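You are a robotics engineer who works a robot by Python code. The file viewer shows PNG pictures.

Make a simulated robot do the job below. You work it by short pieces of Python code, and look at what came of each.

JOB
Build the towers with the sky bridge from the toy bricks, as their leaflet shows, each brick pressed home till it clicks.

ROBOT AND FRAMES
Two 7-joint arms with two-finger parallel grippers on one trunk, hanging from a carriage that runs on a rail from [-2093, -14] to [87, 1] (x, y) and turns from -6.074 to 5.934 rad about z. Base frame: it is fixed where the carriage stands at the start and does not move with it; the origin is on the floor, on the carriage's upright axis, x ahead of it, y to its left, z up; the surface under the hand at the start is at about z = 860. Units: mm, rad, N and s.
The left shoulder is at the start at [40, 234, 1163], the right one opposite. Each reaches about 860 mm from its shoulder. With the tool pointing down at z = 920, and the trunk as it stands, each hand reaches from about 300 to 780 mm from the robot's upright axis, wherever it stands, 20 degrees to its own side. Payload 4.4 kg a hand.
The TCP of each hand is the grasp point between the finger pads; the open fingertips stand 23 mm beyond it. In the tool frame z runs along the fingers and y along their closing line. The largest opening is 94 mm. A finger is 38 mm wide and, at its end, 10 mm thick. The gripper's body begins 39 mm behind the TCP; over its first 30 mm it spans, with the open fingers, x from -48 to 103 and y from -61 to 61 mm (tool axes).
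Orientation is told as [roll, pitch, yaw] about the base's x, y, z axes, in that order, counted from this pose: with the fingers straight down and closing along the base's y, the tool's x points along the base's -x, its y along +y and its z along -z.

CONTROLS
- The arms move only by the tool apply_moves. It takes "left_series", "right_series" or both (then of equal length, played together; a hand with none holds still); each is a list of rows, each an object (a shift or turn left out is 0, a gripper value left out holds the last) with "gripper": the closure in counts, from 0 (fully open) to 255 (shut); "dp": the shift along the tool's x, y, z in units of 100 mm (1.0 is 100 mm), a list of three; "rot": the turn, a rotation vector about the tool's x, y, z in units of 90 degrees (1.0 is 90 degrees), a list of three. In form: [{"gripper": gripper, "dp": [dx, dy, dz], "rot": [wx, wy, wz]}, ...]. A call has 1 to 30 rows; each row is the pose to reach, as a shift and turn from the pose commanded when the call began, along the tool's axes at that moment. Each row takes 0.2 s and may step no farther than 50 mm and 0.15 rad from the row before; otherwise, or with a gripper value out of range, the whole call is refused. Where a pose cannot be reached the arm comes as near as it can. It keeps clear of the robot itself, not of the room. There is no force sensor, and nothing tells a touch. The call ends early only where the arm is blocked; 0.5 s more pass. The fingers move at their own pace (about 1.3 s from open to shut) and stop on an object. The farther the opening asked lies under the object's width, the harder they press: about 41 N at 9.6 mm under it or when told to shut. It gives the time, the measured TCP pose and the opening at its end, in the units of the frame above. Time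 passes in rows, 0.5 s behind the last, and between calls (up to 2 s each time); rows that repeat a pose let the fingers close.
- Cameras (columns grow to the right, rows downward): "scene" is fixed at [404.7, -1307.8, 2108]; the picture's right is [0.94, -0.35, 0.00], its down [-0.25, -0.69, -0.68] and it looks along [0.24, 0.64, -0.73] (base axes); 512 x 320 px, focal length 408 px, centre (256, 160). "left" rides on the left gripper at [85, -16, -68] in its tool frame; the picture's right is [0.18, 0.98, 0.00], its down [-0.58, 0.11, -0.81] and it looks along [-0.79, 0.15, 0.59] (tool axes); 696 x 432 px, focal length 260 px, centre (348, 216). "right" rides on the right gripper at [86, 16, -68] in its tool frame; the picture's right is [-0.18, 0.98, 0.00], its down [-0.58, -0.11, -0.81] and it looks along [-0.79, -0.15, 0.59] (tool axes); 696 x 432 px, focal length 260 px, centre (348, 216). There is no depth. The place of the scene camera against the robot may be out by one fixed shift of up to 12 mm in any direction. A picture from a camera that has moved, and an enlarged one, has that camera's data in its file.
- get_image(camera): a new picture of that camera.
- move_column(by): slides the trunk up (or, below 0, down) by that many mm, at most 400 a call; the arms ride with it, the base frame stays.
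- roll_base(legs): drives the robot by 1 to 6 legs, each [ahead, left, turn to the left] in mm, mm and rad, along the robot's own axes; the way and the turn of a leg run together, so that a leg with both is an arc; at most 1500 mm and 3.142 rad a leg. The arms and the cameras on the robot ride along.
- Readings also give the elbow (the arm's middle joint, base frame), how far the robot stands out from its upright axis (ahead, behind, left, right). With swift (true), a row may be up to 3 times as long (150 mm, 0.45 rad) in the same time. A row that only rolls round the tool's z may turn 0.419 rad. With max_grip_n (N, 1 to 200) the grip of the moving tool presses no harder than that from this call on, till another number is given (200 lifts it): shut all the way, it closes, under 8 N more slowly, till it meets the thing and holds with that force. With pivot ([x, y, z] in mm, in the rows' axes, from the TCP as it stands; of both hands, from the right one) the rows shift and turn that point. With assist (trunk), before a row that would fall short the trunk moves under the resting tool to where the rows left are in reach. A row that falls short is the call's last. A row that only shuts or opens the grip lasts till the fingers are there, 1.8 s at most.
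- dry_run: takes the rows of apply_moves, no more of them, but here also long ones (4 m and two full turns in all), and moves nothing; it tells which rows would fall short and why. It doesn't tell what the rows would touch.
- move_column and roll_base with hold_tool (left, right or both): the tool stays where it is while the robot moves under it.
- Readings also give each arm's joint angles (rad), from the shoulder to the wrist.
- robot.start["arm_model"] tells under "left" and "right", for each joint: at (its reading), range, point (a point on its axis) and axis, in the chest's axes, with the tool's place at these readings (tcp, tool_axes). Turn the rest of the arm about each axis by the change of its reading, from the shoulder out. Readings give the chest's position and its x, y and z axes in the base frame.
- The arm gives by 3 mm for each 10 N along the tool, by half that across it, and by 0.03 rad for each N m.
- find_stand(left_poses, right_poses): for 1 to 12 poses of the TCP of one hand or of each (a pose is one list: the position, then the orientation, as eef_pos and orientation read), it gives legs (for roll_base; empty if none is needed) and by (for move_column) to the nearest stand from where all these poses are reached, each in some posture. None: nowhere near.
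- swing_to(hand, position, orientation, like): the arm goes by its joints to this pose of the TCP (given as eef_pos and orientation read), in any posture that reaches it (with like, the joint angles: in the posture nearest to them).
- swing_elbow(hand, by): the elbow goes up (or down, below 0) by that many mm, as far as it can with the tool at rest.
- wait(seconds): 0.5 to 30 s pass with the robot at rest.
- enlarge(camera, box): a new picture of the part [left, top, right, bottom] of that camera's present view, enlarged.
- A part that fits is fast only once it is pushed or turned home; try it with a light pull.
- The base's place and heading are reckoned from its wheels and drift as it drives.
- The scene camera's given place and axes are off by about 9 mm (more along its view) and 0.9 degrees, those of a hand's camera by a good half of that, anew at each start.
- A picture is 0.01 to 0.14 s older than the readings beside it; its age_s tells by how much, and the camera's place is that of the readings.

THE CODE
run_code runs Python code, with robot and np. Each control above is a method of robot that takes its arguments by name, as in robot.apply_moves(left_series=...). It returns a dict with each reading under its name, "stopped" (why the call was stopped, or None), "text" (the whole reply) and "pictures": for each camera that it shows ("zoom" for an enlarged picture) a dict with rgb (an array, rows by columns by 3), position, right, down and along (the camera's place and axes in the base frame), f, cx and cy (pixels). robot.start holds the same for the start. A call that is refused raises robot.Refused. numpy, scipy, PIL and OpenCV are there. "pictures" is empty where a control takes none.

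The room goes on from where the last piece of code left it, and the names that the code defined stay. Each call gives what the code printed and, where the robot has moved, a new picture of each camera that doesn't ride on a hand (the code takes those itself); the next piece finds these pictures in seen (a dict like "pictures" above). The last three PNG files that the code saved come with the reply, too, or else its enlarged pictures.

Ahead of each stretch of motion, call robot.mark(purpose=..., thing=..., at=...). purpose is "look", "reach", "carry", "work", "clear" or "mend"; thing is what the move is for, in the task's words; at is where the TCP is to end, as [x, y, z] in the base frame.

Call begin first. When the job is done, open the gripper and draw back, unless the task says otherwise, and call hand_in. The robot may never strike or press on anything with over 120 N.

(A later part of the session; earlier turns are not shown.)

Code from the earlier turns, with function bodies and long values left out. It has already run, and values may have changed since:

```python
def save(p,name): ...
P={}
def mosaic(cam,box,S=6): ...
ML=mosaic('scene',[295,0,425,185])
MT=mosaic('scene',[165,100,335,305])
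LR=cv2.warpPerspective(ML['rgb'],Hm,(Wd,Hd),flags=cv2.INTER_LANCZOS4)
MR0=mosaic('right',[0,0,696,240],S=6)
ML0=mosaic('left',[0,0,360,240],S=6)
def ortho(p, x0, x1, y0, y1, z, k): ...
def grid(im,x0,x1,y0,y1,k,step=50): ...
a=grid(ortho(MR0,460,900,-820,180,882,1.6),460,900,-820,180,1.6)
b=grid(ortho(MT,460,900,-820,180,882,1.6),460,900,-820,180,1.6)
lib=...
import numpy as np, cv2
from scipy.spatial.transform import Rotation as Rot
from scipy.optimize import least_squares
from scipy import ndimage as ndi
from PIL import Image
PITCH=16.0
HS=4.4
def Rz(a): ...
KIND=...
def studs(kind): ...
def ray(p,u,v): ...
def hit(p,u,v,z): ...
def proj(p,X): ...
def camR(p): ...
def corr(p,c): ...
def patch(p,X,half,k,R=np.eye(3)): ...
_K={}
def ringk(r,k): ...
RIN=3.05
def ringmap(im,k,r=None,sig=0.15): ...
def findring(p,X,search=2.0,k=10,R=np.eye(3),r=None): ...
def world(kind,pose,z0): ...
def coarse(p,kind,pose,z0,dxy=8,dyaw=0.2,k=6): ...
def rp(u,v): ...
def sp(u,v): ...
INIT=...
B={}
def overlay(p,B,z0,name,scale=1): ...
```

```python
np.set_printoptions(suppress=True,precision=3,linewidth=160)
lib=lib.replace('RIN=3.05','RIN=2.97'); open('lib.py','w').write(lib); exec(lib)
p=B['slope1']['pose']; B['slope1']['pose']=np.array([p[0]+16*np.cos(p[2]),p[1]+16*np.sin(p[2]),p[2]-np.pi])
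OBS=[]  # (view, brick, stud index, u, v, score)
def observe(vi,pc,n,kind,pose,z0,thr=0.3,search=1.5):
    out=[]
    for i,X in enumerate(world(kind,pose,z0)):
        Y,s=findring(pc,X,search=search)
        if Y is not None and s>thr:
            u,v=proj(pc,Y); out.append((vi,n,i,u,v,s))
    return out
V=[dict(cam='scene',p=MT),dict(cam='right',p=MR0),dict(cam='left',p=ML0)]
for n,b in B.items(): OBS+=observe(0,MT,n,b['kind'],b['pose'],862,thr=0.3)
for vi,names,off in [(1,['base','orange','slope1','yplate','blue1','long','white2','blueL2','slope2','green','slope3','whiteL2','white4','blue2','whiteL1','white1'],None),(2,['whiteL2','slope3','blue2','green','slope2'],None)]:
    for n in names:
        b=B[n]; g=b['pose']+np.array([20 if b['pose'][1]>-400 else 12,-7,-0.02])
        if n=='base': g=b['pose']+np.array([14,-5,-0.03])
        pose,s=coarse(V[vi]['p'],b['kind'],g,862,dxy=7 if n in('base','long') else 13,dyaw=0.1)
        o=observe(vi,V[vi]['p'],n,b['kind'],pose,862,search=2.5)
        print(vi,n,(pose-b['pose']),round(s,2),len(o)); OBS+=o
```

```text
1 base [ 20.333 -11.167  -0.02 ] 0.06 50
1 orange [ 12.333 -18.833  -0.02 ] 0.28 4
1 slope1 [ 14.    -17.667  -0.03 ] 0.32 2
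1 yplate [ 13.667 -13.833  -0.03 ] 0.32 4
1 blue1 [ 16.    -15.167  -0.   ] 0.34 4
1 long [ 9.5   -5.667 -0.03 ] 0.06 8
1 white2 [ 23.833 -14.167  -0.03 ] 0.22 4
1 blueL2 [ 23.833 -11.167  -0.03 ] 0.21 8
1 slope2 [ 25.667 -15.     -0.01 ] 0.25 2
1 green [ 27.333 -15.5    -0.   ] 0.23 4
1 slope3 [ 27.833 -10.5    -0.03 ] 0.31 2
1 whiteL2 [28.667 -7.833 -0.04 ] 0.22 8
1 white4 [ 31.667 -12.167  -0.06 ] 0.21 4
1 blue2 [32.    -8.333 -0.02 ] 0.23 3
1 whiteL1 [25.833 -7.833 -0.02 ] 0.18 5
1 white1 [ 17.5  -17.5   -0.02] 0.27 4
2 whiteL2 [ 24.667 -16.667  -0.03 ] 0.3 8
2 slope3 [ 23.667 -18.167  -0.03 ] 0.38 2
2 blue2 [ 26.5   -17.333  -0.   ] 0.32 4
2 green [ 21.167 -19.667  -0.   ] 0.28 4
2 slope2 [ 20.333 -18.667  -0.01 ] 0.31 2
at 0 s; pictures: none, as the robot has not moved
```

```python
OBS=[o for o in OBS if not(o[0]==1 and o[1]=='long')]
pose,s=coarse(MR0,'p82',B['long']['pose']+np.array([21,-17,-0.02]),862,dxy=5,dyaw=0.05); print(pose-B['long']['pose'],s)
OBS+=observe(1,MR0,'long','p82',pose,862,search=2.5)
def BA0():
    names=list(B); idx={n:i for i,n in enumerate(names)}
    x0=np.concatenate([np.zeros(18),[862,19.2,6.4,16.0],np.concatenate([B[n]['pose'] for n in names])])
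    vi=np.array([o[0] for o in OBS]); bi=np.array([idx[o[1]] for o in OBS]); uv=np.array([o[3:5] for o in OBS])
    L=np.array([studs(B[o[1]]['kind'])[o[2]] for o in OBS]); isb=L[:,2]>15
    def res(x,full=False):
        ps=x[22:].reshape(-1,3)[bi]; c,s=np.cos(ps[:,2]),np.sin(ps[:,2]); k=x[21]/16
        X=np.stack([ps[:,0]+k*(c*L[:,0]-s*L[:,1]),ps[:,1]+k*(s*L[:,0]+c*L[:,1]),x[18]+HS+np.where(isb,x[19],x[20])],1)
        r=np.zeros((len(OBS),2))
        for v in range(3):
            pc=corr(V[v]['p'],x[6*v:6*v+6]); m=vi==v
            r[m]=(proj(pc,X[m])-uv[m])/0.5
        if full: return r*0.5
        pri=[x[0:3]/8,x[3:6]/0.01,x[6:9]/3,x[9:12]/0.005,x[12:15]/3,x[15:18]/0.005,[(x[18]-860)/10,(x[19]-19.2)/0.01,(x[20]-6.4)/2,(x[21]-16)/0.2]]
        return np.concatenate([r.ravel()]+[np.asarray(a) for a in pri])
    s=least_squares(res,x0,loss='soft_l1',x_scale='jac')
    r=res(s.x,True)
    for v in range(3): print(v,'rms',np.sqrt((r[vi==v]**2).mean()),'med',np.median(np.abs(r[vi==v])),s.x[6*v:6*v+3],np.degrees(s.x[6*v+3:6*v+6]))
    print(s.x[18:22])
    return s.x,names,r
x,names,r=BA0()
for n,ps in zip(names,x[22:].reshape(-1,3)): print(n,ps)
print([(OBS[i][:3],r[i].round(1)) for i in np.where(np.abs(r).max(1)>2)[0]])
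```

```text
[ 20.   -18.    -0.03] 0.095605984
0 rms 0.08763227478651572 med 0.05967630980464378 [5.139 3.047 8.779] [0.013 0.529 0.873]
1 rms 0.06696479560647782 med 0.039075002462936936 [-2.306 -0.895  0.671] [ 0.133  0.256 -0.091]
2 rms 0.08903091638742472 med 0.07400205177816588 [ 2.237  1.192 -0.869] [-0.116 -0.376  0.01 ]
[868.247  19.2     6.27   16.129]
base [ 626.471 -376.956    0.021]
orange [ 653.435 -778.751   -0.017]
slope1 [ 652.842 -712.214   -1.364]
yplate [ 562.009 -669.016    0.549]
blue1 [ 621.934 -603.031    0.293]
white1 [ 719.522 -592.576    0.055]
blueL1 [ 833.095 -616.054   -0.984]
long [ 806.087 -504.68     0.698]
white2 [ 740.593 -301.555    0.863]
blueL2 [ 648.518 -248.375   -0.28 ]
slope2 [ 803.169 -262.715    1.03 ]
green [ 848.01  -200.159    0.255]
slope3 [700.134 -89.795   2.549]
whiteL2 [623.664 -13.046   1.447]
white3 [844.114 -42.949  -0.069]
white4 [826.616  14.052  -0.143]
blue2 [699.406 104.734   0.183]
whiteL1 [ 580.984 -123.996   -0.55 ]
[]
at 0 s; pictures: none, as the robot has not moved
```

```python
for n,ps in zip(names,x[22:].reshape(-1,3)): B[n]['pose']=ps.copy()
CAL={'scene':x[0:6].copy(),'right':x[6:12].copy(),'left':x[12:18].copy()}; Z0=x[18]
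import time
def fs(**k):
    t=time.time()
    try:
        r=robot.find_stand(**k); return r['text']
    except robot.Refused as e: return 'REF '+str(e)
for nm,pose in [('orange',[653,-779,896,0,0,-0.017]),('orange90',[653,-779,896,0,0,-1.587]),('tile',[709,-725,893,0,0,0.22]),('tile90',[709,-725,893,0,0,-1.35]),('blueL1',[833,-616,896,0,0,-0.984]),('blueL1b',[833,-616,896,0,0,0.586]),('green',[848,-200,896,0,0,0.25]),('white3',[844,-43,896,0,0,0]),('base',[626,-377,900,0,0,0])]:
    print(nm,'R',fs(right_poses=[pose])); print(nm,'L',fs(left_poses=[pose]))
```

```text
orange R legs: None
by: None
orange L legs: None
by: None
orange90 R legs: None
by: None
orange90 L legs: None
by: None
tile R legs: None
by: None
tile L legs: None
by: None
tile90 R legs: None
by: None
tile90 L legs: None
by: None
blueL1 R legs: None
by: None
blueL1 L legs: None
by: None
blueL1b R legs: None
by: None
blueL1b L legs: None
by: None
green R legs: [[83.5, 0.6, 0.0], [0.0, 0.0, 1.047]]
by: 0.0
green L legs: [[83.5, 0.6, 0.0], [0.0, 0.0, -1.571]]
by: 0.0
white3 R legs: [[68.3, 0.5, 0.0], [0.0, 0.0, 1.047]]
by: 0.0
white3 L legs: [[83.5, 0.6, 0.0], [0.0, 0.0, -1.047]]
by: 0.0
base R legs: [[68.3, 0.5, 0.0]]
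by: 0.0
base L legs: [[83.5, 0.6, 0.0], [0.0, 0.0, -1.047]]
by: -100.0
at 0 s; pictures: scene
```

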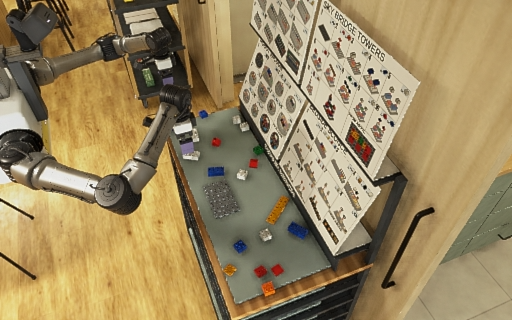

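```python
def tri(lst):
    A=np.zeros((3,3)); b=np.zeros(3)
    for p,u,v in lst:
        d=ray(p,u,v); M=np.eye(3)-np.outer(d,d); A+=M; b+=M@p['position']
    X=np.linalg.solve(A,b); return X,[np.linalg.norm(proj(p,X)-[u,v]).round(1) for p,u,v in lst]
cS=corr(MT,CAL['scene']); cR=corr(MR0,CAL['right']); cL=corr(ML0,CAL['left']); cLf=corr(ML,CAL['scene'])
print('leaflet corner',tri([(cS,676,359),(cR,2220,1344)]))
print('mat corners',hit(cS,996,992,Z0),hit(cS,428,42,Z0),hit(cS,427,1221,Z0),hit(cL,1256*1.5,790*1.5,Z0))
print('strip foot',hit(cL,1246*1.5,792*1.5,Z0),hit(cL,0,662*1.5,Z0),hit(cR,2*1784,2*497,Z0),hit(cR,2*1000,2*607,Z0))
s0=corr(P['scene'],CAL['scene'])
for n,uv in dict(cab1=(222,109),cab2=(200,78),cab3=(238,104),cart1=(146,108),cart2=(192,95)).items(): print(n,hit(s0,*uv,0))
r0=corr(P['right'],CAL['right']); l0=corr(P['left'],CAL['left'])
print('robot leaflet TL',tri([(s0,258,40),(r0,689,402)]))
print('cab from left',[hit(l0,*uv,0) for uv in [(532,112),(527,135),(615,80),(608,103)]])
full=mosaic('scene',[0,0,300,200],S=4); save(full,'o.png')
fl=mosaic('left',[0,0,696,432],S=2); save(fl,'o2.png')
```

```text
leaflet corner (array([ 877.614, -329.789,  937.132]), [np.float64(0.8), np.float64(1.5)])
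mat corners [ 880.467 -774.754  868.247] [859.869 109.346 868.247] [ 544.296 -782.797  868.247] [859.184 112.505 868.247]
strip foot [861.492 108.024 868.247] [ 872.541 -394.762  868.247] [861.601  96.627 868.247] [ 878.963 -407.574  868.247]
cab1 [1062.505 1126.075    0.   ]
cab2 [1014.284 1589.021    0.   ]
cab3 [1201.458 1137.849    0.   ]
cart1 [ 503.09  1360.456    0.   ]
cart2 [ 887.951 1386.472    0.   ]
robot leaflet TL (array([ 950.735,   70.688, 1223.353]), [np.float64(1.1), np.float64(5.6)])
cab from left [array([1045.114, 1137.689,    0.   ]), array([1169.477, 1211.924,    0.   ]), array([ 839.386, 1385.78 ,    0.   ]), array([ 936.694, 1461.479,    0.   ])]
at 0 s; pictures: o.png, o2.png
```

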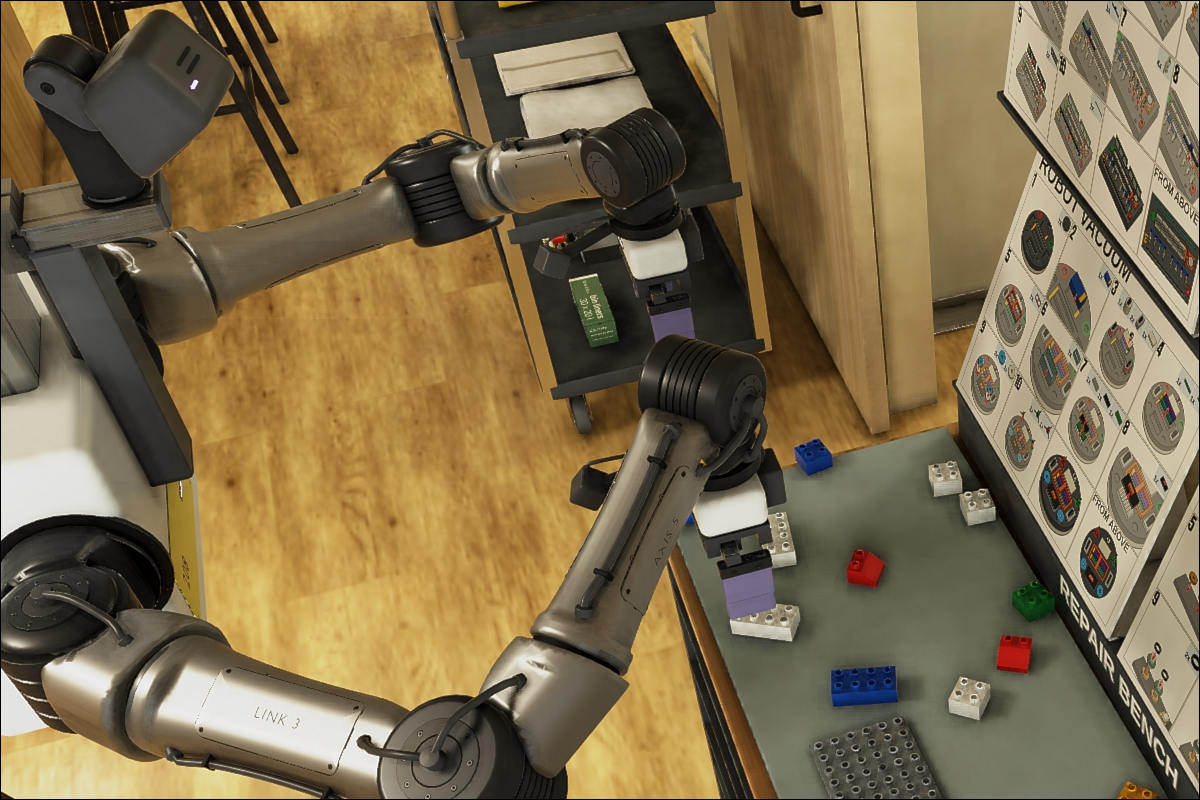

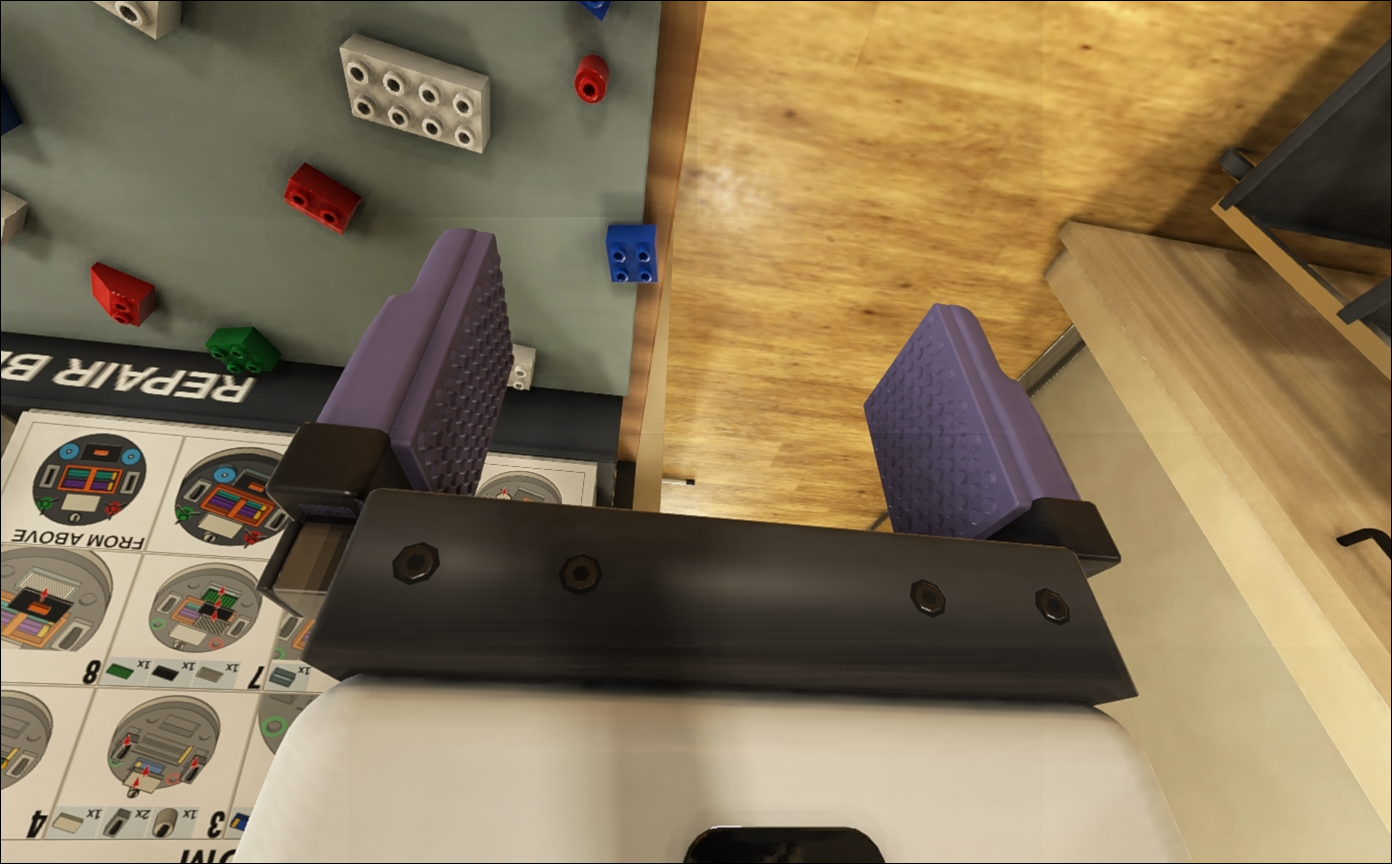

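```python
G=mosaic('scene',[125,15,215,170],S=6); cG=corr(G,CAL['scene'])
def side(p,tcp,yoff,k=4):
    xs=np.arange(-140,100,1/k); zs=np.arange(230,-50,-1/k)
    Z,X=np.meshgrid(zs,xs,indexing='ij')
    uv=proj(p,np.stack([tcp[0]+X,np.full_like(X,tcp[1]+yoff),tcp[2]+Z],-1)).astype(np.float32)-.5
    im=cv2.remap(p['rgb'],uv[...,0],uv[...,1],cv2.INTER_CUBIC)
    for xx in range(-140,100,20):
        u=int((xx+140)*k); cv2.line(im,(u,0),(u,14),(0,255,255),1); cv2.putText(im,str(-xx),(u-10,28),0,0.4,(0,255,255),1)
    for zz in range(-40,230,20):
        v=int((230-zz)*k); cv2.line(im,(0,v),(14,v),(0,255,255),1); cv2.putText(im,str(-zz),(16,v+4),0,0.4,(0,255,255),1)
    return im
Image.fromarray(cv2.resize(G['rgb'],None,fx=1.5,fy=1.5,interpolation=cv2.INTER_CUBIC)).save('o.png')
Image.fromarray(np.hstack([side(cG,robot.start['left_eef_pos'],0),side(cG,robot.start['right_eef_pos'],0)])).save('o2.png')
```

```text
at 0 s; pictures: o.png, o2.png
```

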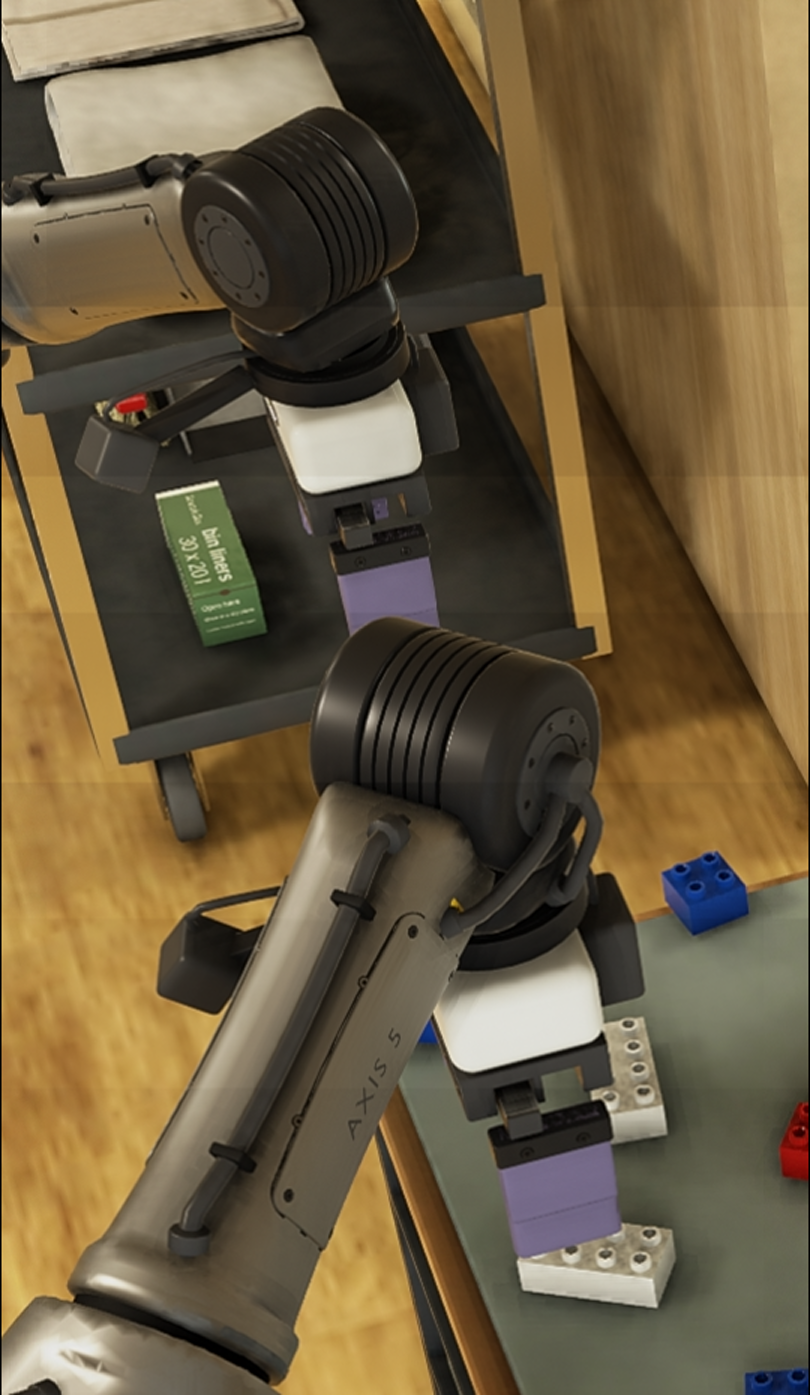

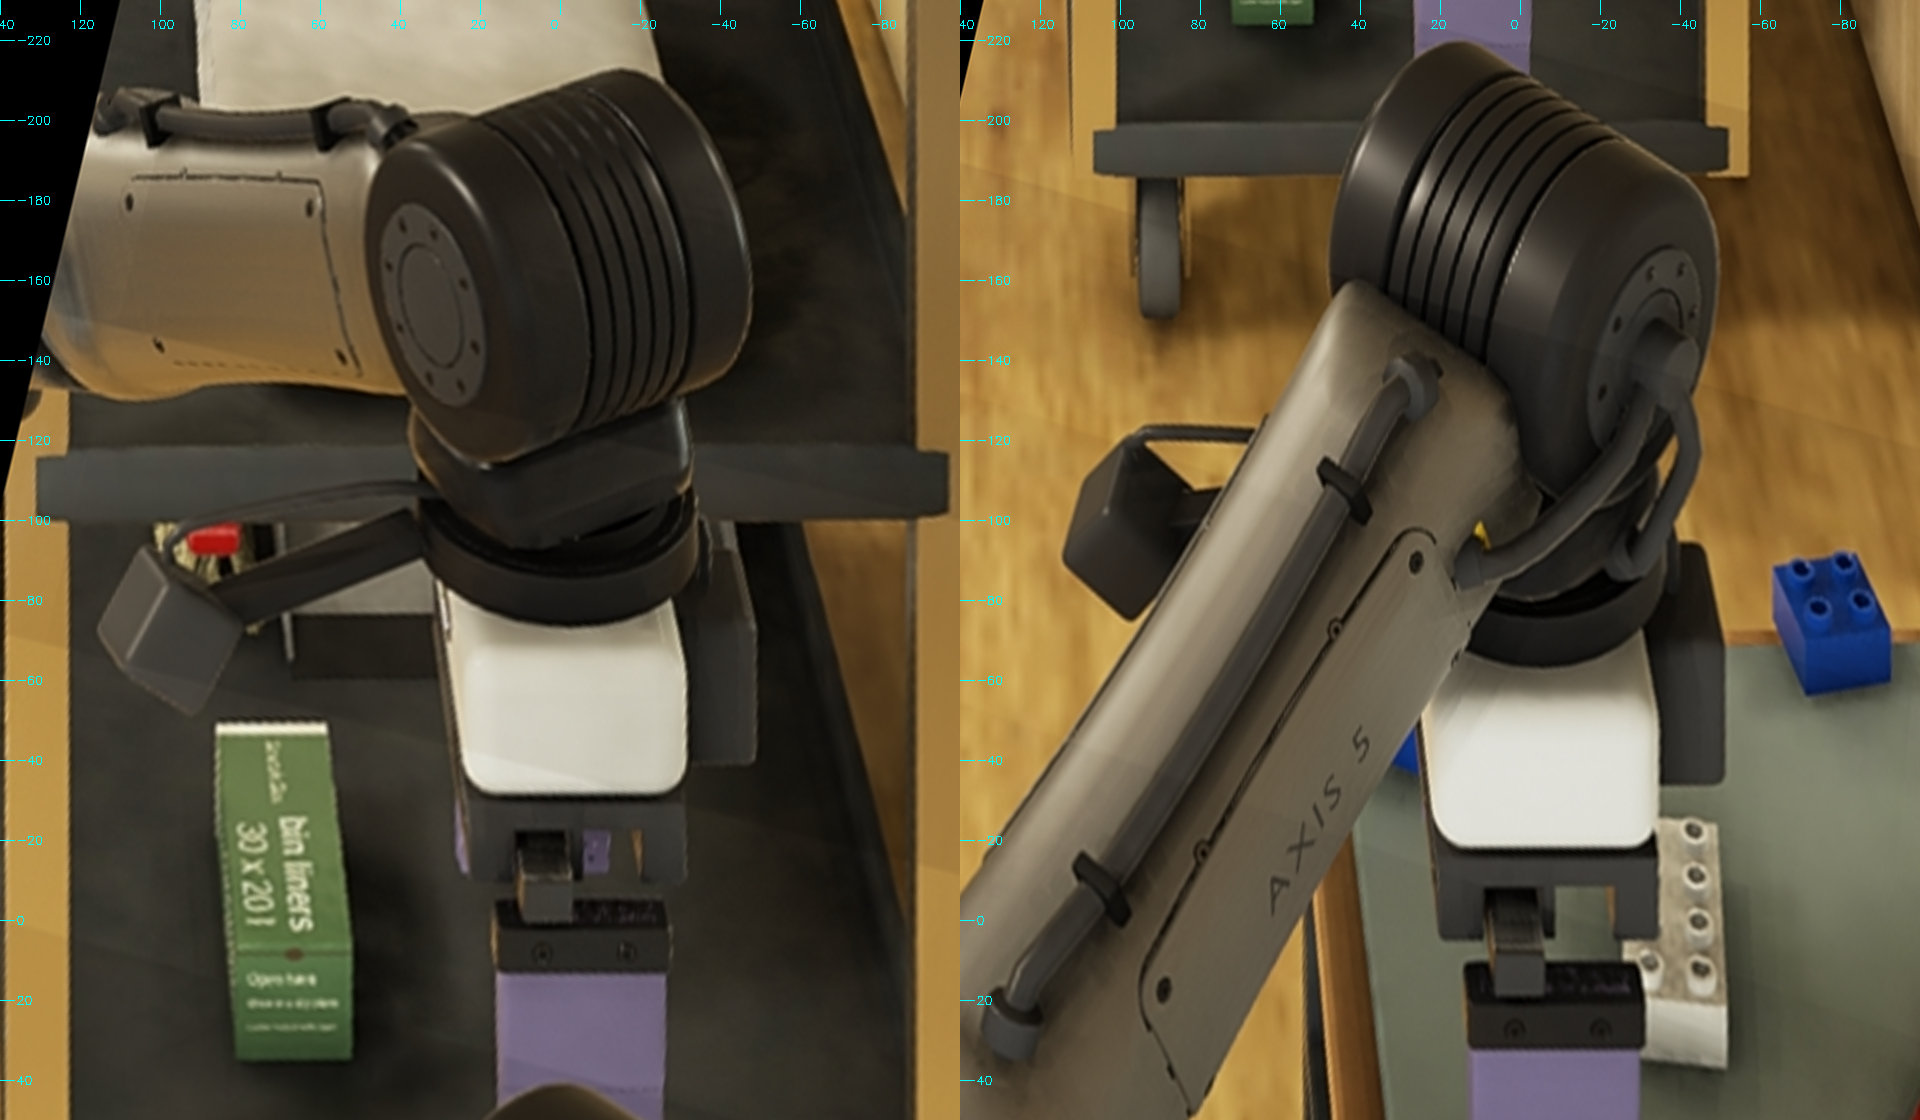

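```python
lib2=r'''
R0=np.diag([-1.,1,-1])
def Rtool(o): return Rot.from_euler('xyz',o).as_matrix()@R0
def otool(R): return Rot.from_matrix(R@R0).as_euler('xyz')
def fk(q,AM):
    R=np.eye(3); t=np.zeros(3); pts=[]
    for i in range(7):
        a=np.array(AM['axis'][i]); a=a/np.linalg.norm(a); p=np.array(AM['point'][i])
        pts.append(R@p+t)
        Ri=Rot.from_rotvec(a*(q[i]-AM['at'][i])).as_matrix()
        t=t+R@(p-Ri@p); R=R@Ri
    return R@np.array(AM['tcp'])+t,R@np.array(AM['tool_axes']).T,pts
def ik(pos,R,stand,q0,AM,w=0.02):
    Rb=Rz(stand[3]); pl=Rb.T@(np.array(pos)-np.array(stand[:3])); Rl=Rb.T@R
    lo,hi=np.array(AM['range']).T
    def f(q):
        p,Rr,_=fk(q,AM); return np.concatenate([p-pl,300*Rot.from_matrix(Rr@Rl.T).as_rotvec(),w*(q-q0)])
    s=least_squares(f,np.clip(q0,lo+.011,hi-.011),bounds=(lo+.01,hi-.01))
    return s.x,np.linalg.norm(s.fun[:6])
'''
exec(lib2); AM=robot.start['arm_model']['right']; q0=np.array(robot.start['right_joint angles'])
def gp(c,yaw,t,off=0,zt=6):
    # TCP for grasp at centre c; lowest finger corner zt above mat
    R=Rtool([0,-t,yaw]); d=np.array([np.cos(yaw),np.sin(yaw),0])
    tip=np.array([c[0],c[1],Z0+zt+19*np.sin(t)])-off*d
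    return tip-23*R[:,2],R
for th in [0.45,0.55,0.65]:
  for zc in [1163,1100,1060]:
    out=[]
    for n,c,yaw,off in [('orange',(653,-779),-1.587,3),('tile',(709,-725),-1.35,3),('blueL1',(833,-616),-0.984,8),('long',(806,-505),0.698,0),('slope1',(653,-712),-1.364,0),('white3',(844,-43),-0.07,8)]:
        for t in range(0,40,2):
            p,R=gp(c,yaw,np.radians(t),off)
            q,e=ik(p,R,[87,1,zc,th],np.array([1.5,1.2,-1.4,0.6,1.5,-1.6,0.5]),AM)
            if e<0.5 and q[3]>0.35: break
        out.append((n,t))
    print(th,zc,out)
for n,c,yaw,t in [('orange',(653,-779),-1.587,18),('tile',(709,-725),-1.35,12),('blueL1',(833,-616),-0.984,18)]:
    p,R=gp(c,yaw,np.radians(t),3); print(n,fs(right_poses=[list(p)+list(otool(R))]))
```

```text
0.45 1163 [('orange', 14), ('tile', 10), ('blueL1', 14), ('long', 0), ('slope1', 0), ('white3', 0)]
0.45 1100 [('orange', 10), ('tile', 8), ('blueL1', 12), ('long', 0), ('slope1', 0), ('white3', 0)]
0.45 1060 [('orange', 10), ('tile', 6), ('blueL1', 12), ('long', 0), ('slope1', 0), ('white3', 0)]
0.55 1163 [('orange', 14), ('tile', 10), ('blueL1', 12), ('long', 0), ('slope1', 0), ('white3', 0)]
0.55 1100 [('orange', 10), ('tile', 6), ('blueL1', 10), ('long', 0), ('slope1', 0), ('white3', 0)]
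0.55 1060 [('orange', 10), ('tile', 6), ('blueL1', 10), ('long', 0), ('slope1', 0), ('white3', 0)]
0.65 1163 [('orange', 16), ('tile', 10), ('blueL1', 12), ('long', 0), ('slope1', 0), ('white3', 0)]
0.65 1100 [('orange', 12), ('tile', 8), ('blueL1', 8), ('long', 0), ('slope1', 0), ('white3', 0)]
0.65 1060 [('orange', 12), ('tile', 6), ('blueL1', 8), ('long', 0), ('slope1', 0), ('white3', 0)]
orange legs: None
by: None
tile legs: None
by: None
blueL1 legs: None
by: None
at 0 s; pictures: scene
```

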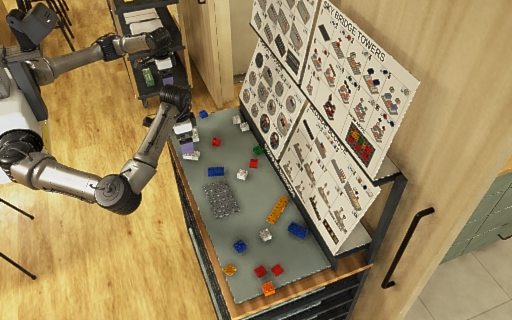

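```python
CMD={'p':np.array(robot.start['right_eef_pos'],float),'R':Rtool([0,0,0])}
def rel(p,R,g=None,C=None):
    C=C or CMD
    row={'dp':[float(v) for v in C['R'].T@(np.asarray(p)-C['p'])/100],'rot':[float(v) for v in Rot.from_matrix(C['R'].T@R).as_rotvec()/(np.pi/2)]}
    if g is not None: row['gripper']=int(round(g))
    return row
def equiv(p,R,th,dz,x=87):
    return Rz(-th)@(np.asarray(p)-[x,1,0])+[-0.4,0.6,-dz],Rz(-th)@R
for n,c,yaw,ts,off in [('orange',(653,-779),-1.587,(12,16,20,25),3),('tile',(709,-725),-1.35,(8,12,16),3),('blueL1',(833,-616),-0.984,(12,18),8),('base',(626,-377),0,(0,),0),('white4',(827,14),-0.14,(10,),5),('blue3',(545,60),0.6,(0,),0)]:
  for t in ts:
    p,R=equiv(*gp(c,yaw,np.radians(t),off),0.55,-70)
    r=robot.dry_run(right_series=[rel(p+[0,0,40],R),rel(p,R)]); print(n,t,r['text'].replace('\n',' | '))
```

```text
orange 12 every row is in reach
orange 16 every row is in reach
orange 20 every row is in reach
orange 25 every row is in reach
tile 8 every row is in reach
tile 12 every row is in reach
tile 16 every row is in reach
blueL1 12 every row is in reach
blueL1 18 every row is in reach
base 0 every row is in reach
white4 10 every row is in reach
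blue3 0 every row is in reach
at 0 s; pictures: scene
```

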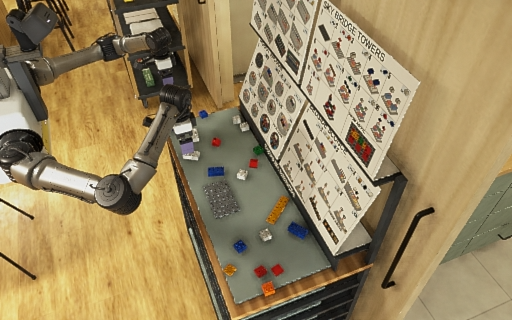

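```python
for dz in (0,-60,-100):
 for n,c,yaw,off in [('orange',(653,-779),-1.587,3),('tile',(709,-725),-1.35,3),('blueL1',(833,-616),-0.984,8),('slope1',(653,-712),-1.364,0),('long',(806,-505),0.698,0)]:
  for t in range(0,24,2):
    p,R=equiv(*gp(c,yaw,np.radians(t),off),0.55,dz,x=84)
    r=robot.dry_run(right_series=[rel(p+[0,0,40],R),rel(p,R)])
    if 'every row' in r['text']: break
    last=r['text']
  print(dz,n,t)
print(last)
for z,yaw in [(900,0),(900,-1.57),(1000,0),(1060,0),(1060,-1.57),(1000,1.57)]:
    p,R=equiv([650,-330,z],Rtool([0,0,yaw]),0.55,-70,x=84)
    print(z,yaw,robot.dry_run(right_series=[rel(p,R)])['text'])
```

```text
0 orange 12
0 tile 8
0 blueL1 12
0 slope1 0
0 long 0
-60 orange 10
-60 tile 6
-60 blueL1 10
-60 slope1 0
-60 long 0
-100 orange 10
-100 tile 6
-100 blueL1 10
-100 slope1 0
-100 long 0
right hand would fall short: row 1, 2 (row 1: the arm is stretched; short by 5.0 mm and 0.017 rad; no clear posture reaches the last pose from here; it does with the tool turned by [-0.349, -0.384, 0.052] rad about the base axes; with assist the robot looks for a place from which the rows are in reach)
900 0 every row is in reach
900 -1.57 every row is in reach
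1000 0 every row is in reach
1060 0 every row is in reach
1060 -1.57 every row is in reach
1000 1.57 every row is in reach
at 0 s; pictures: scene
```

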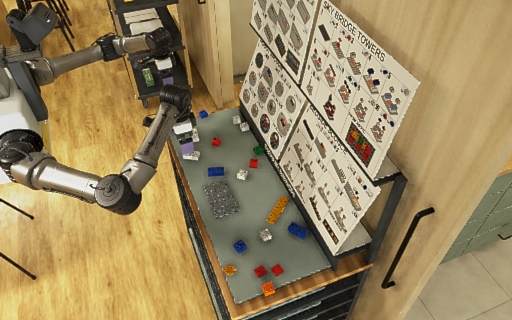

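```python
lib3=r'''
from scipy.spatial.transform import Slerp
def g_of(gap): return float(np.clip(255*(1-gap/94.2),0,255))
LAST={}
LOG=[]
def note(r,quiet=False):
    LAST.clear(); LAST.update(r)
    p=np.array(r['right_eef_pos']); R=Rtool(r['right_orientation'])
    e=p-CMD['p']; er=Rot.from_matrix(R@CMD['R'].T).as_rotvec()
    LOG.append((CMD['p'].copy(),CMD['R'].copy(),p,R,r['right_finger_gap'],r['time_s']))
    if not quiet: print('t',r['time_s'],'tcp',p,'err',e.round(2),'rot err mrad',(er*1000).round(1),'gap',r['right_finger_gap'],'stopped',r['stopped'],'q',np.round(r['right_joint angles'],2),'chest z',r['chest position'][2])
    return e
def curve(wps,rad=40,vmax=46,wmax=0.135,a0=14,v_end=6,v0=8):
    # wps: list of (p,R); rounded corners; returns poses one per row
    P=[np.asarray(w[0],float) for w in wps]; Rs=Rot.from_matrix(np.array([w[1] for w in wps]))
    L=[max(np.linalg.norm(P[i+1]-P[i]),(Rs[i].inv()*Rs[i+1]).magnitude()*100,1e-3) for i in range(len(P)-1)]
    S=np.concatenate([[0],np.cumsum(L)]); sl=Slerp(S,Rs)
    rad=np.broadcast_to(rad,(max(len(P)-2,0),))
    s=np.linspace(0,S[-1],max(int(S[-1]*2),50)); pts=np.stack([np.interp(s,S,np.array(P)[:,k]) for k in range(3)],1)
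    for i in range(1,len(P)-1):
        ra=min(rad[i-1],L[i-1]*(0.9 if i==1 else 0.5)); rb=min(rad[i-1]*1.5,L[i]*(0.9 if i==len(P)-2 else 0.5))
        if rad[i-1]<=0: continue
        A=P[i]+(P[i-1]-P[i])*ra/L[i-1]; Bq=P[i]+(P[i+1]-P[i])*rb/L[i]
        m=(s>S[i]-ra)&(s<S[i]+rb); u=((s[m]-(S[i]-ra))/(ra+rb))[:,None]
        pts[m]=(1-u)**2*A+2*u*(1-u)*P[i]+u**2*Bq
    rr=sl(np.clip(s,0,S[-1]))
    ds=np.maximum(np.linalg.norm(np.diff(pts,axis=0),axis=1),(rr[:-1].inv()*rr[1:]).magnitude()*vmax/wmax)
    D=np.concatenate([[0],np.cumsum(ds)]); mid=(D[1:]+D[:-1])/2
    v=np.minimum(vmax,np.minimum(np.sqrt(v0**2+2*a0*mid),np.sqrt(v_end**2+2*a0*(D[-1]-mid))))
    T=np.concatenate([[0],np.cumsum(ds/v)]); n=max(1,int(np.ceil(T[-1])))
    si=np.interp(np.arange(1,n+1)/n*T[-1],T,s)
    return [(np.array([np.interp(q,s,pts[:,k]) for k in range(3)]),sl(min(q,S[-1])).as_matrix()) for q in si]
def cur(): return (CMD['p'].copy(),CMD['R'].copy())
def play(poses,grips=None,check=True,quiet=False,**kw):
    if grips is None: grips=[None]*len(poses)
    for i in range(0,len(poses),30):
        rows=[rel(p,R,g) for (p,R),g in zip(poses[i:i+30],grips[i:i+30])]
        if check:
            d=robot.dry_run(right_series=rows)['text']
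            if 'every row' not in d: raise RuntimeError(d)
        r=robot.apply_moves(right_series=rows,**kw)
        CMD['p'],CMD['R']=[a.copy() for a in poses[i:i+30][-1]]
        e=note(r,quiet)
        if r['stopped']: print(r['text']); raise RuntimeError('stopped')
    return e
def mark(purpose,thing,at): robot.mark(purpose=purpose,thing=thing,at=[float(round(v,1)) for v in at])
'''
exec(lib3)
p1=np.array([575,-560,1030.]); R1=Rtool([0,-0.1,-0.85])
ps=curve([cur(),(p1,R1)]); print(len(ps))
mark('reach','orange 2x2 brick',p1)
play(ps)
print(LAST['text'])
W1=mosaic('right',[0,0,696,300],S=4)
Image.fromarray(W1['rgb']).resize((1392,600)).save('o.png')
```

```text
9
t 2.4 tcp [ 575.6 -562.7 1030.1] err [ 0.6 -2.7  0.1] rot err mrad [ 0.7 -0.7 -2.9] gap 94.1 stopped None q [ 1.53  1.09 -1.43  1.2   1.44 -1.61  0.95] chest z 1165.4
time_s: 2.4
left_eef_pos: [569.1, 123.2, 1112.3]
left_orientation: [-0.001, 0.0, 0.001]
left_finger_gap: 94.2
left_joint angles: [1.459, 0.426, -1.08, 1.524, 1.436, -2.007, 1.042]
left_elbow: [388.4, 362.9, 1139.8]
right_eef_pos: [575.6, -562.7, 1030.1]
right_orientation: [0.001, -0.1, -0.853]
right_finger_gap: 94.1
right_joint angles: [1.532, 1.094, -1.428, 1.204, 1.435, -1.607, 0.953]
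right_elbow: [239.3, -551.5, 1162.8]
right joints allow a turn about the tool's z of: [2.094, -3.84]
trunk travel left (down, up): [-300.0, 470.0]
robot x, y, heading: [-3.1, -4.3, -0.002]
stands out: [635.0, 94.0, 446.0, 624.0]
chest position: [-0.7, 0.4, 1165.4]
chest axes: [[1.0, 0.0, 0.0], [0.0, 1.0, 0.0], [0.0, 0.0, 1.0]]
at 2 s; pictures: scene, o.png
```

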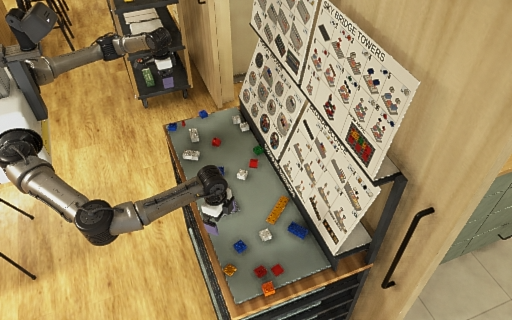

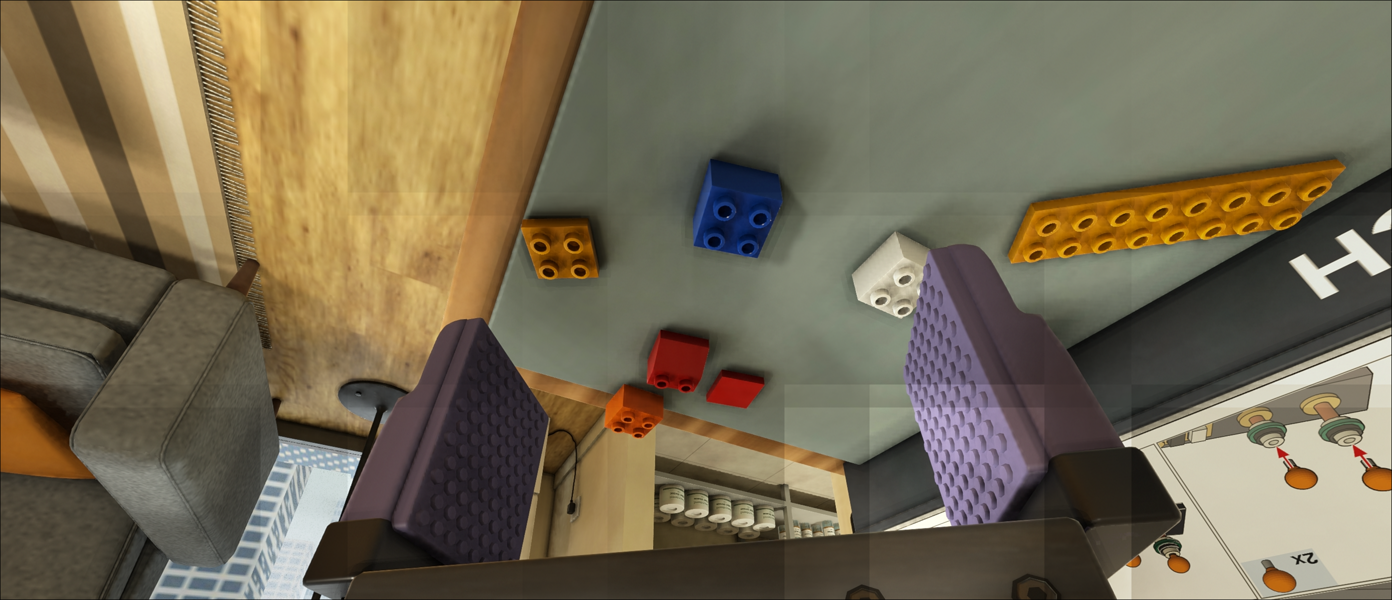

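```python
MT2=mosaic('scene',[160,100,335,305])
cS2=corr(MT2,CAL['scene'])
Image.fromarray(grid(ortho(cS2,500,720,-180,140,Z0+23.6,4),500,720,-180,140,4,20)).save('o.png')
lib4=r'''
from scipy.sparse import lil_matrix
def pre_apply(p,T):
    R=Rz(T[2]); q=dict(p); c=np.array([600,-350,0.])
    q['position']=R@(p['position']-c)+c+[T[0],T[1],0]
    for k in('right','down','along'): q[k]=R@p[k]
    return q
def tool_pert(p,d):
    # small shift and turn of the view about its TCP (base axes)
    R=Rot.from_rotvec(d[3:6]).as_matrix(); q=dict(p); c=p.get('tcp',p['position'])
    q['position']=R@(p['position']-c)+c+d[:3]
    for k in('right','down','along'): q[k]=R@p[k]
    return q
def camof(v,cal=None,T=None,d=None):
    q=corr(v['p'],CAL[v['cam']] if cal is None else cal)
    if v['cam']=='right': q=tool_pert(q,v.get('d',np.zeros(6)) if d is None else d)
    if v.get('pre'): q=pre_apply(q,TPRE if T is None else T)
    return q
def BA(free_pitch=False,sp=0.4,sr=0.002,verbose=True,tsig=1e-3):
    global Z0,TPRE
    names=sorted(set(o[1] for o in OBS)); idx={n:i for i,n in enumerate(names)}
    hv=[i for i,v in enumerate(V) if v['cam']=='right']; hi={v:i for i,v in enumerate(hv)}
    n0=23; n1=n0+3*len(names)
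    x0=np.concatenate([CAL['scene'],CAL['right'],CAL['left'],[Z0,16.0],TPRE]+[B[n]['pose'] for n in names]+[V[i].get('d',np.zeros(6)) for i in hv])
    vi=np.array([o[0] for o in OBS]); bi=np.array([idx[o[1]] for o in OBS]); uv=np.array([o[3:5] for o in OBS])
    L=np.array([studs(B[o[1]]['kind'])[o[2]]+[0,0,B[o[1]].get('z',0)] for o in OBS])
    ms=[np.where(vi==v)[0] for v in range(len(V))]
    ci={'scene':0,'right':6,'left':12}
    def cam(x,v):
        c=ci[V[v]['cam']]; return camof(V[v],x[c:c+6],x[20:23],x[n1+6*hi[v]:n1+6*hi[v]+6] if v in hi else None)
    def res(x,full=False):
        ps=x[n0:n1].reshape(-1,3)[bi]; c,s=np.cos(ps[:,2]),np.sin(ps[:,2]); k=x[19]/16
        X=np.stack([ps[:,0]+k*(c*L[:,0]-s*L[:,1]),ps[:,1]+k*(s*L[:,0]+c*L[:,1]),x[18]+k*L[:,2]],1)
        r=np.zeros((len(OBS),2))
        for v,m in enumerate(ms):
            if len(m): r[m]=proj(cam(x,v),X[m])-uv[m]
        if full: return r
        d=x[n1:].reshape(-1,6)/([sp]*3+[sr]*3)
        pri=[x[0:3]/8,x[3:6]/0.01,x[6:9]/3,x[9:12]/0.005,x[12:15]/3,x[15:18]/0.005,[(x[18]-865)/10,(x[19]-16)/(0.2 if free_pitch else 1e-4)],x[20:23]/(np.array([10,10,0.02])*tsig),d.ravel()]
        r=r/0.35; r=r/(1+r**2/4)**0.25
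        return np.concatenate([r.ravel()]+[np.asarray(a) for a in pri])
    s=least_squares(res,x0,x_scale='jac',max_nfev=30); x=s.x; r=res(x,True)
    CAL['scene'],CAL['right'],CAL['left']=x[0:6].copy(),x[6:12].copy(),x[12:18].copy(); Z0=x[18]; TPRE=x[20:23].copy()
    for n,ps in zip(names,x[n0:n1].reshape(-1,3)): B[n]['pose']=ps.copy()
    for v in hv: V[v]['d']=x[n1+6*hi[v]:n1+6*hi[v]+6].copy()
    sd=np.sqrt(np.diag(np.linalg.inv(s.jac.T@s.jac)))
    print('calR',x[6:9].round(2),(x[9:12]*1000).round(1),'sd',sd[6:9].round(2),(sd[9:12]*1000).round(1),'Z0 %.2f+-%.2f pitch %.3f+-%.3f'%(x[18],sd[18],x[19],sd[19]),'TPRE',TPRE)
    if verbose:
        for v,m in enumerate(ms):
            if len(m): print(' view',v,V[v]['cam'],len(m),'med %.2f max %.1f'%(np.median(np.abs(r[m])),np.abs(r[m]).max()),*((V[v]['d'][:3].round(2),(V[v]['d'][3:]*1000).round(1)) if v in hi else ()))
    return r
def addview(p,cam,names,pre=False,dxy=5,dyaw=0.06,thr=0.4,maxd=450):
    if cam=='right': p['tcp']=np.array(LAST['right_eef_pos'],float); p['Rt']=Rtool(LAST['right_orientation']); p['cmd']=cur()
    v=dict(cam=cam,p=p,pre=pre); V.append(v); vi=len(V)-1; pc=camof(v)
    for n in names:
        b=B[n]; z=Z0+b.get('z',0)
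        if b['kind']=='tile': continue
        X=np.array([*b['pose'][:2],z]); 
        if cam!='scene' and (np.linalg.norm(X-pc['position'])>maxd or (X-pc['position'])@pc['along']<15): continue
        pose,s=coarse(pc,b['kind'],b['pose'],z,dxy=dxy,dyaw=dyaw)
        o=observe(vi,pc,n,b['kind'],pose,z,thr=thr,search=1.3)
        if len(o)>=min(2,len(studs(b['kind']))):
            OBS.extend(o); print('  ',n,(pose-b['pose']).round(2),len(o),end=';')
    print(); return vi
'''
exec(lib4); TPRE=np.zeros(3)
for v in V: v['pre']=True
MR0['tcp']=np.array(robot.start['right_eef_pos'])
addview(W1,'right',['orange','slope1','yplate','blue1','white1','long'],pre=True,dxy=7)
r=BA(free_pitch=True)
```

```text
orange [ 1.17 -3.33 -0.01] 4;   slope1 [ 1.33 -2.67  0.  ] 2;   yplate [ 0.5  -1.83  0.  ] 4;   blue1 [ 1.17 -1.5  -0.01] 4;   white1 [ 2.   -1.67  0.  ] 3;   long [ 2.5  -1.17  0.  ] 16;
calR [-3.71 -1.11 -0.22] [ 2.4  5.6 -2.1] sd [0.9  1.72 1.36] [1.4 2.5 1.9] Z0 870.71+-2.23 pitch 16.045+-0.041 TPRE [ 0. -0. -0.]
 view 0 scene 131 med 0.06 max 0.3
 view 1 right 123 med 0.04 max 0.4 [ 0.09 -0.03  0.42] [-0.2 -0.  -0.4]
 view 2 left 20 med 0.07 max 0.2
 view 3 right 33 med 0.06 max 0.2 [-0.07  0.03 -0.45] [ 0.5 -0.2  1.6]
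at 2 s; pictures: o.png
```

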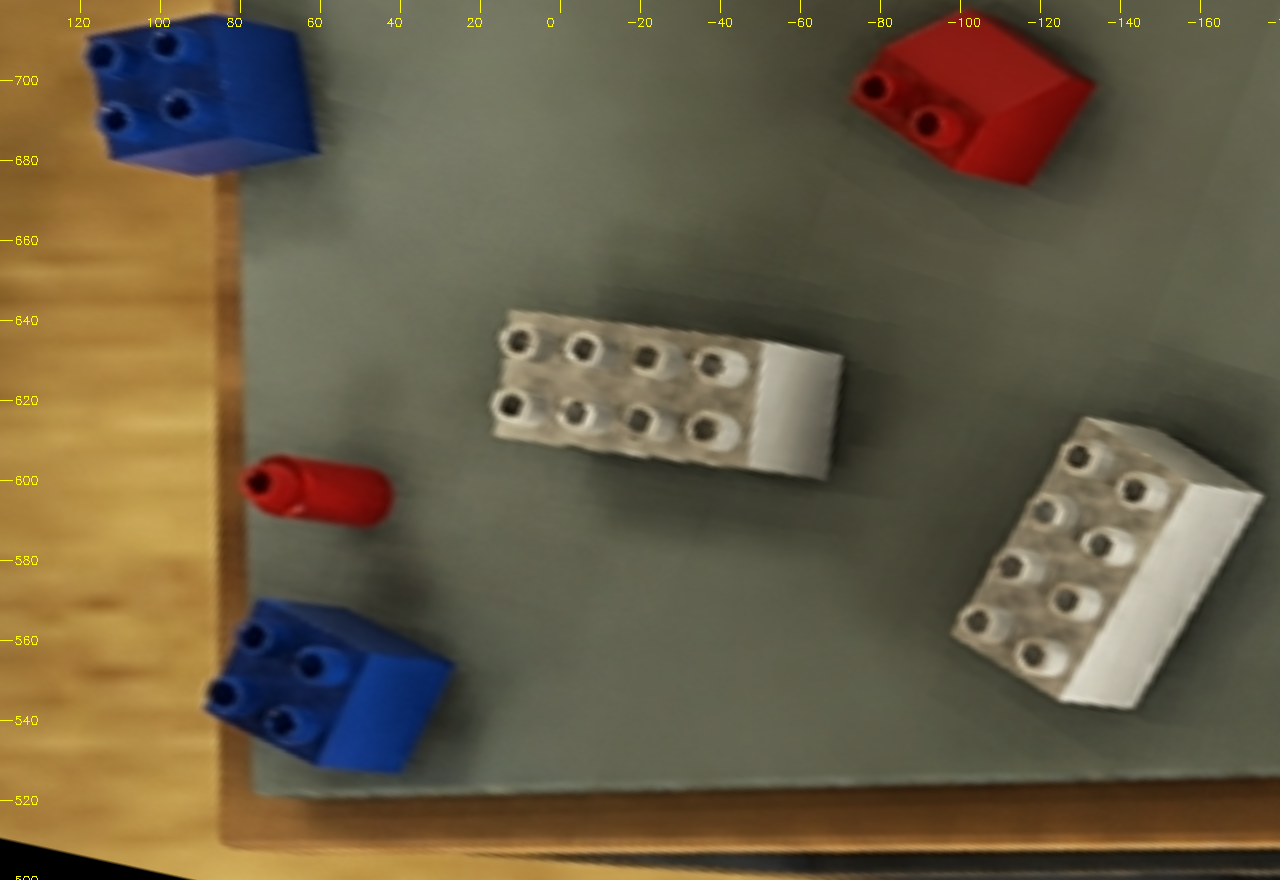

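```python
B['round']=dict(kind='round',pose=np.array([599.5,75.,0])); B['blue3']=dict(kind='22',pose=np.array([550.,73,-0.48]))
addview(MT2,'scene',['blue3','whiteL1','whiteL2','blue2','slope3','white3','white4','green','blueL1','orange','yplate'],pre=True,thr=0.3)
r=BA(verbose=False)
mark('reach','orange 2x2 brick',CMD['p'])
r=robot.roll_base(legs=[[90,0.6,0],[0,0,0.55]],hold_tool='right')
note(r); print(r['text'])
W2=mosaic('right',[0,0,696,300],S=4)
Image.fromarray(W2['rgb']).resize((1392,600)).save('o.png')
```

```text
blue3 [-1.83 -2.83  0.01] 4;   whiteL1 [-0.17  0.    0.  ] 8;   whiteL2 [0.   0.17 0.  ] 8;   blue2 [ 0.    0.17 -0.01] 3;   slope3 [0. 0. 0.] 2;   white3 [ 0.   -0.17  0.  ] 4;   white4 [-0.17  0.    0.  ] 4;   green [0.   0.17 0.  ] 4;   blueL1 [0. 0. 0.] 8;   orange [ 0.17  0.   -0.01] 4;   yplate [0. 0. 0.] 4;
calR [-4.18 -1.06 -0.6 ] [ 2.3  5.5 -2. ] sd [0.79 1.72 1.32] [1.4 2.5 1.9] Z0 871.78+-2.01 pitch 16.000+-0.000 TPRE [ 0. -0. -0.]
t 9.3 tcp [ 575.8 -560.9 1030.6] err [ 0.8 -0.9  0.6] rot err mrad [ 1.3 -1.5  1.2] gap 94.1 stopped None q [ 1.53  2.21 -1.49  1.77  1.52 -1.56  0.96] chest z 1166.1
time_s: 9.3
left_eef_pos: [504.2, 403.8, 1113.2]
left_orientation: [0.0, 0.0, 0.55]
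left_finger_gap: 94.2
left_joint angles: [1.459, 0.426, -1.08, 1.524, 1.436, -2.005, 1.042]
left_elbow: [230.1, 516.3, 1142.8]
right_eef_pos: [575.8, -560.9, 1030.6]
right_orientation: [0.002, -0.1, -0.849]
right_finger_gap: 94.1
right_joint angles: [1.534, 2.21, -1.491, 1.766, 1.52, -1.555, 0.956]
right_elbow: [240.0, -554.1, 1173.8]
trunk travel left (down, up): [-303.0, 467.0]
robot x, y, heading: [81.0, 1.9, 0.553]
stands out: [621.0, 226.0, 446.0, 782.0]
chest position: [83.8, 1.1, 1166.1]
chest axes: [[0.8524, 0.5229, 0.0], [-0.5229, 0.8524, 0.0], [0.0, 0.0, 1.0]]
at 9 s; pictures: scene, o.png
```

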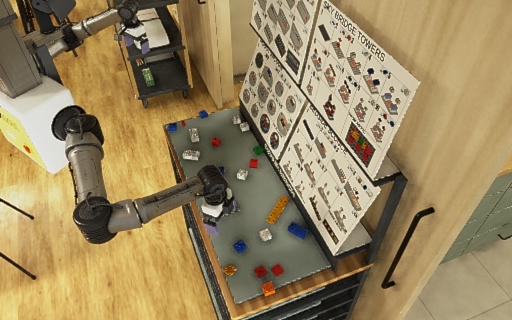

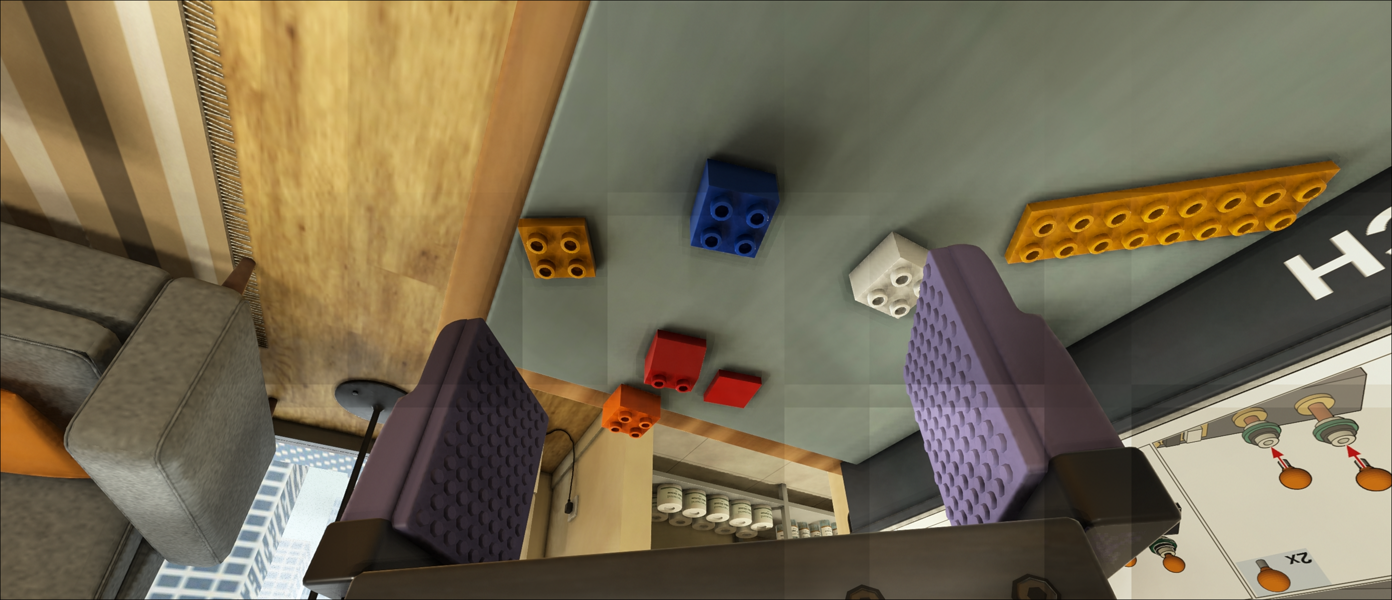

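```python
addview(W2,'right',['orange','slope1','yplate','blue1','white1','long'],dxy=7)
r=BA(verbose=False,tsig=1)
o=B['orange']['pose']; print(o)
pg,Rg=gp(o[:2],o[2]-np.pi/2,np.radians(15),off=2,zt=6)
ph=pg+[0,0,34]
ps=curve([cur(),(ph+[0,20,15],Rg),(ph,Rg)],rad=30); print(len(ps))
mark('reach','orange 2x2 brick',pg)
play(ps,[g_of(np.interp(i,[0,len(ps)-4],[90,50])) for i in range(len(ps))])
def look(box=[100,0,600,300],S=6):
    return mosaic('right',box,S)
def show(p,name='o.png',w=1400):
    im=p['rgb']; k=w/im.shape[1]
    Image.fromarray(cv2.resize(im,None,fx=k,fy=k,interpolation=cv2.INTER_AREA)).save(name)
W3=look([0,0,696,300]); show(W3)
```

```text
orange [-1.83 -0.5  -0.01] 4;   slope1 [-1.83 -0.67  0.  ] 2;   yplate [-1.5 -1.   0. ] 4;   blue1 [-1.67 -1.17  0.  ] 4;   white1 [-2.17 -1.17  0.  ] 3;   long [-2.33 -1.5   0.  ] 16;
calR [-4.17 -0.94 -0.6 ] [ 2.2  5.5 -1.8] sd [0.79 1.71 1.32] [1.2 2.4 1.8] Z0 871.69+-2.00 pitch 16.000+-0.000 TPRE [-1.129 -1.502 -0.001]
[ 649.409 -777.967   -0.017]
9
t 11.6 tcp [ 650.8 -770.8  939. ] err [ 1.25 -0.78  0.17] rot err mrad [-0.3 -4.8  4.4] gap 49.2 stopped None q [ 1.65  1.72 -2.02  0.56  1.66 -1.22  1.  ] chest z 1167.5
at 12 s; pictures: scene, o.png
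```

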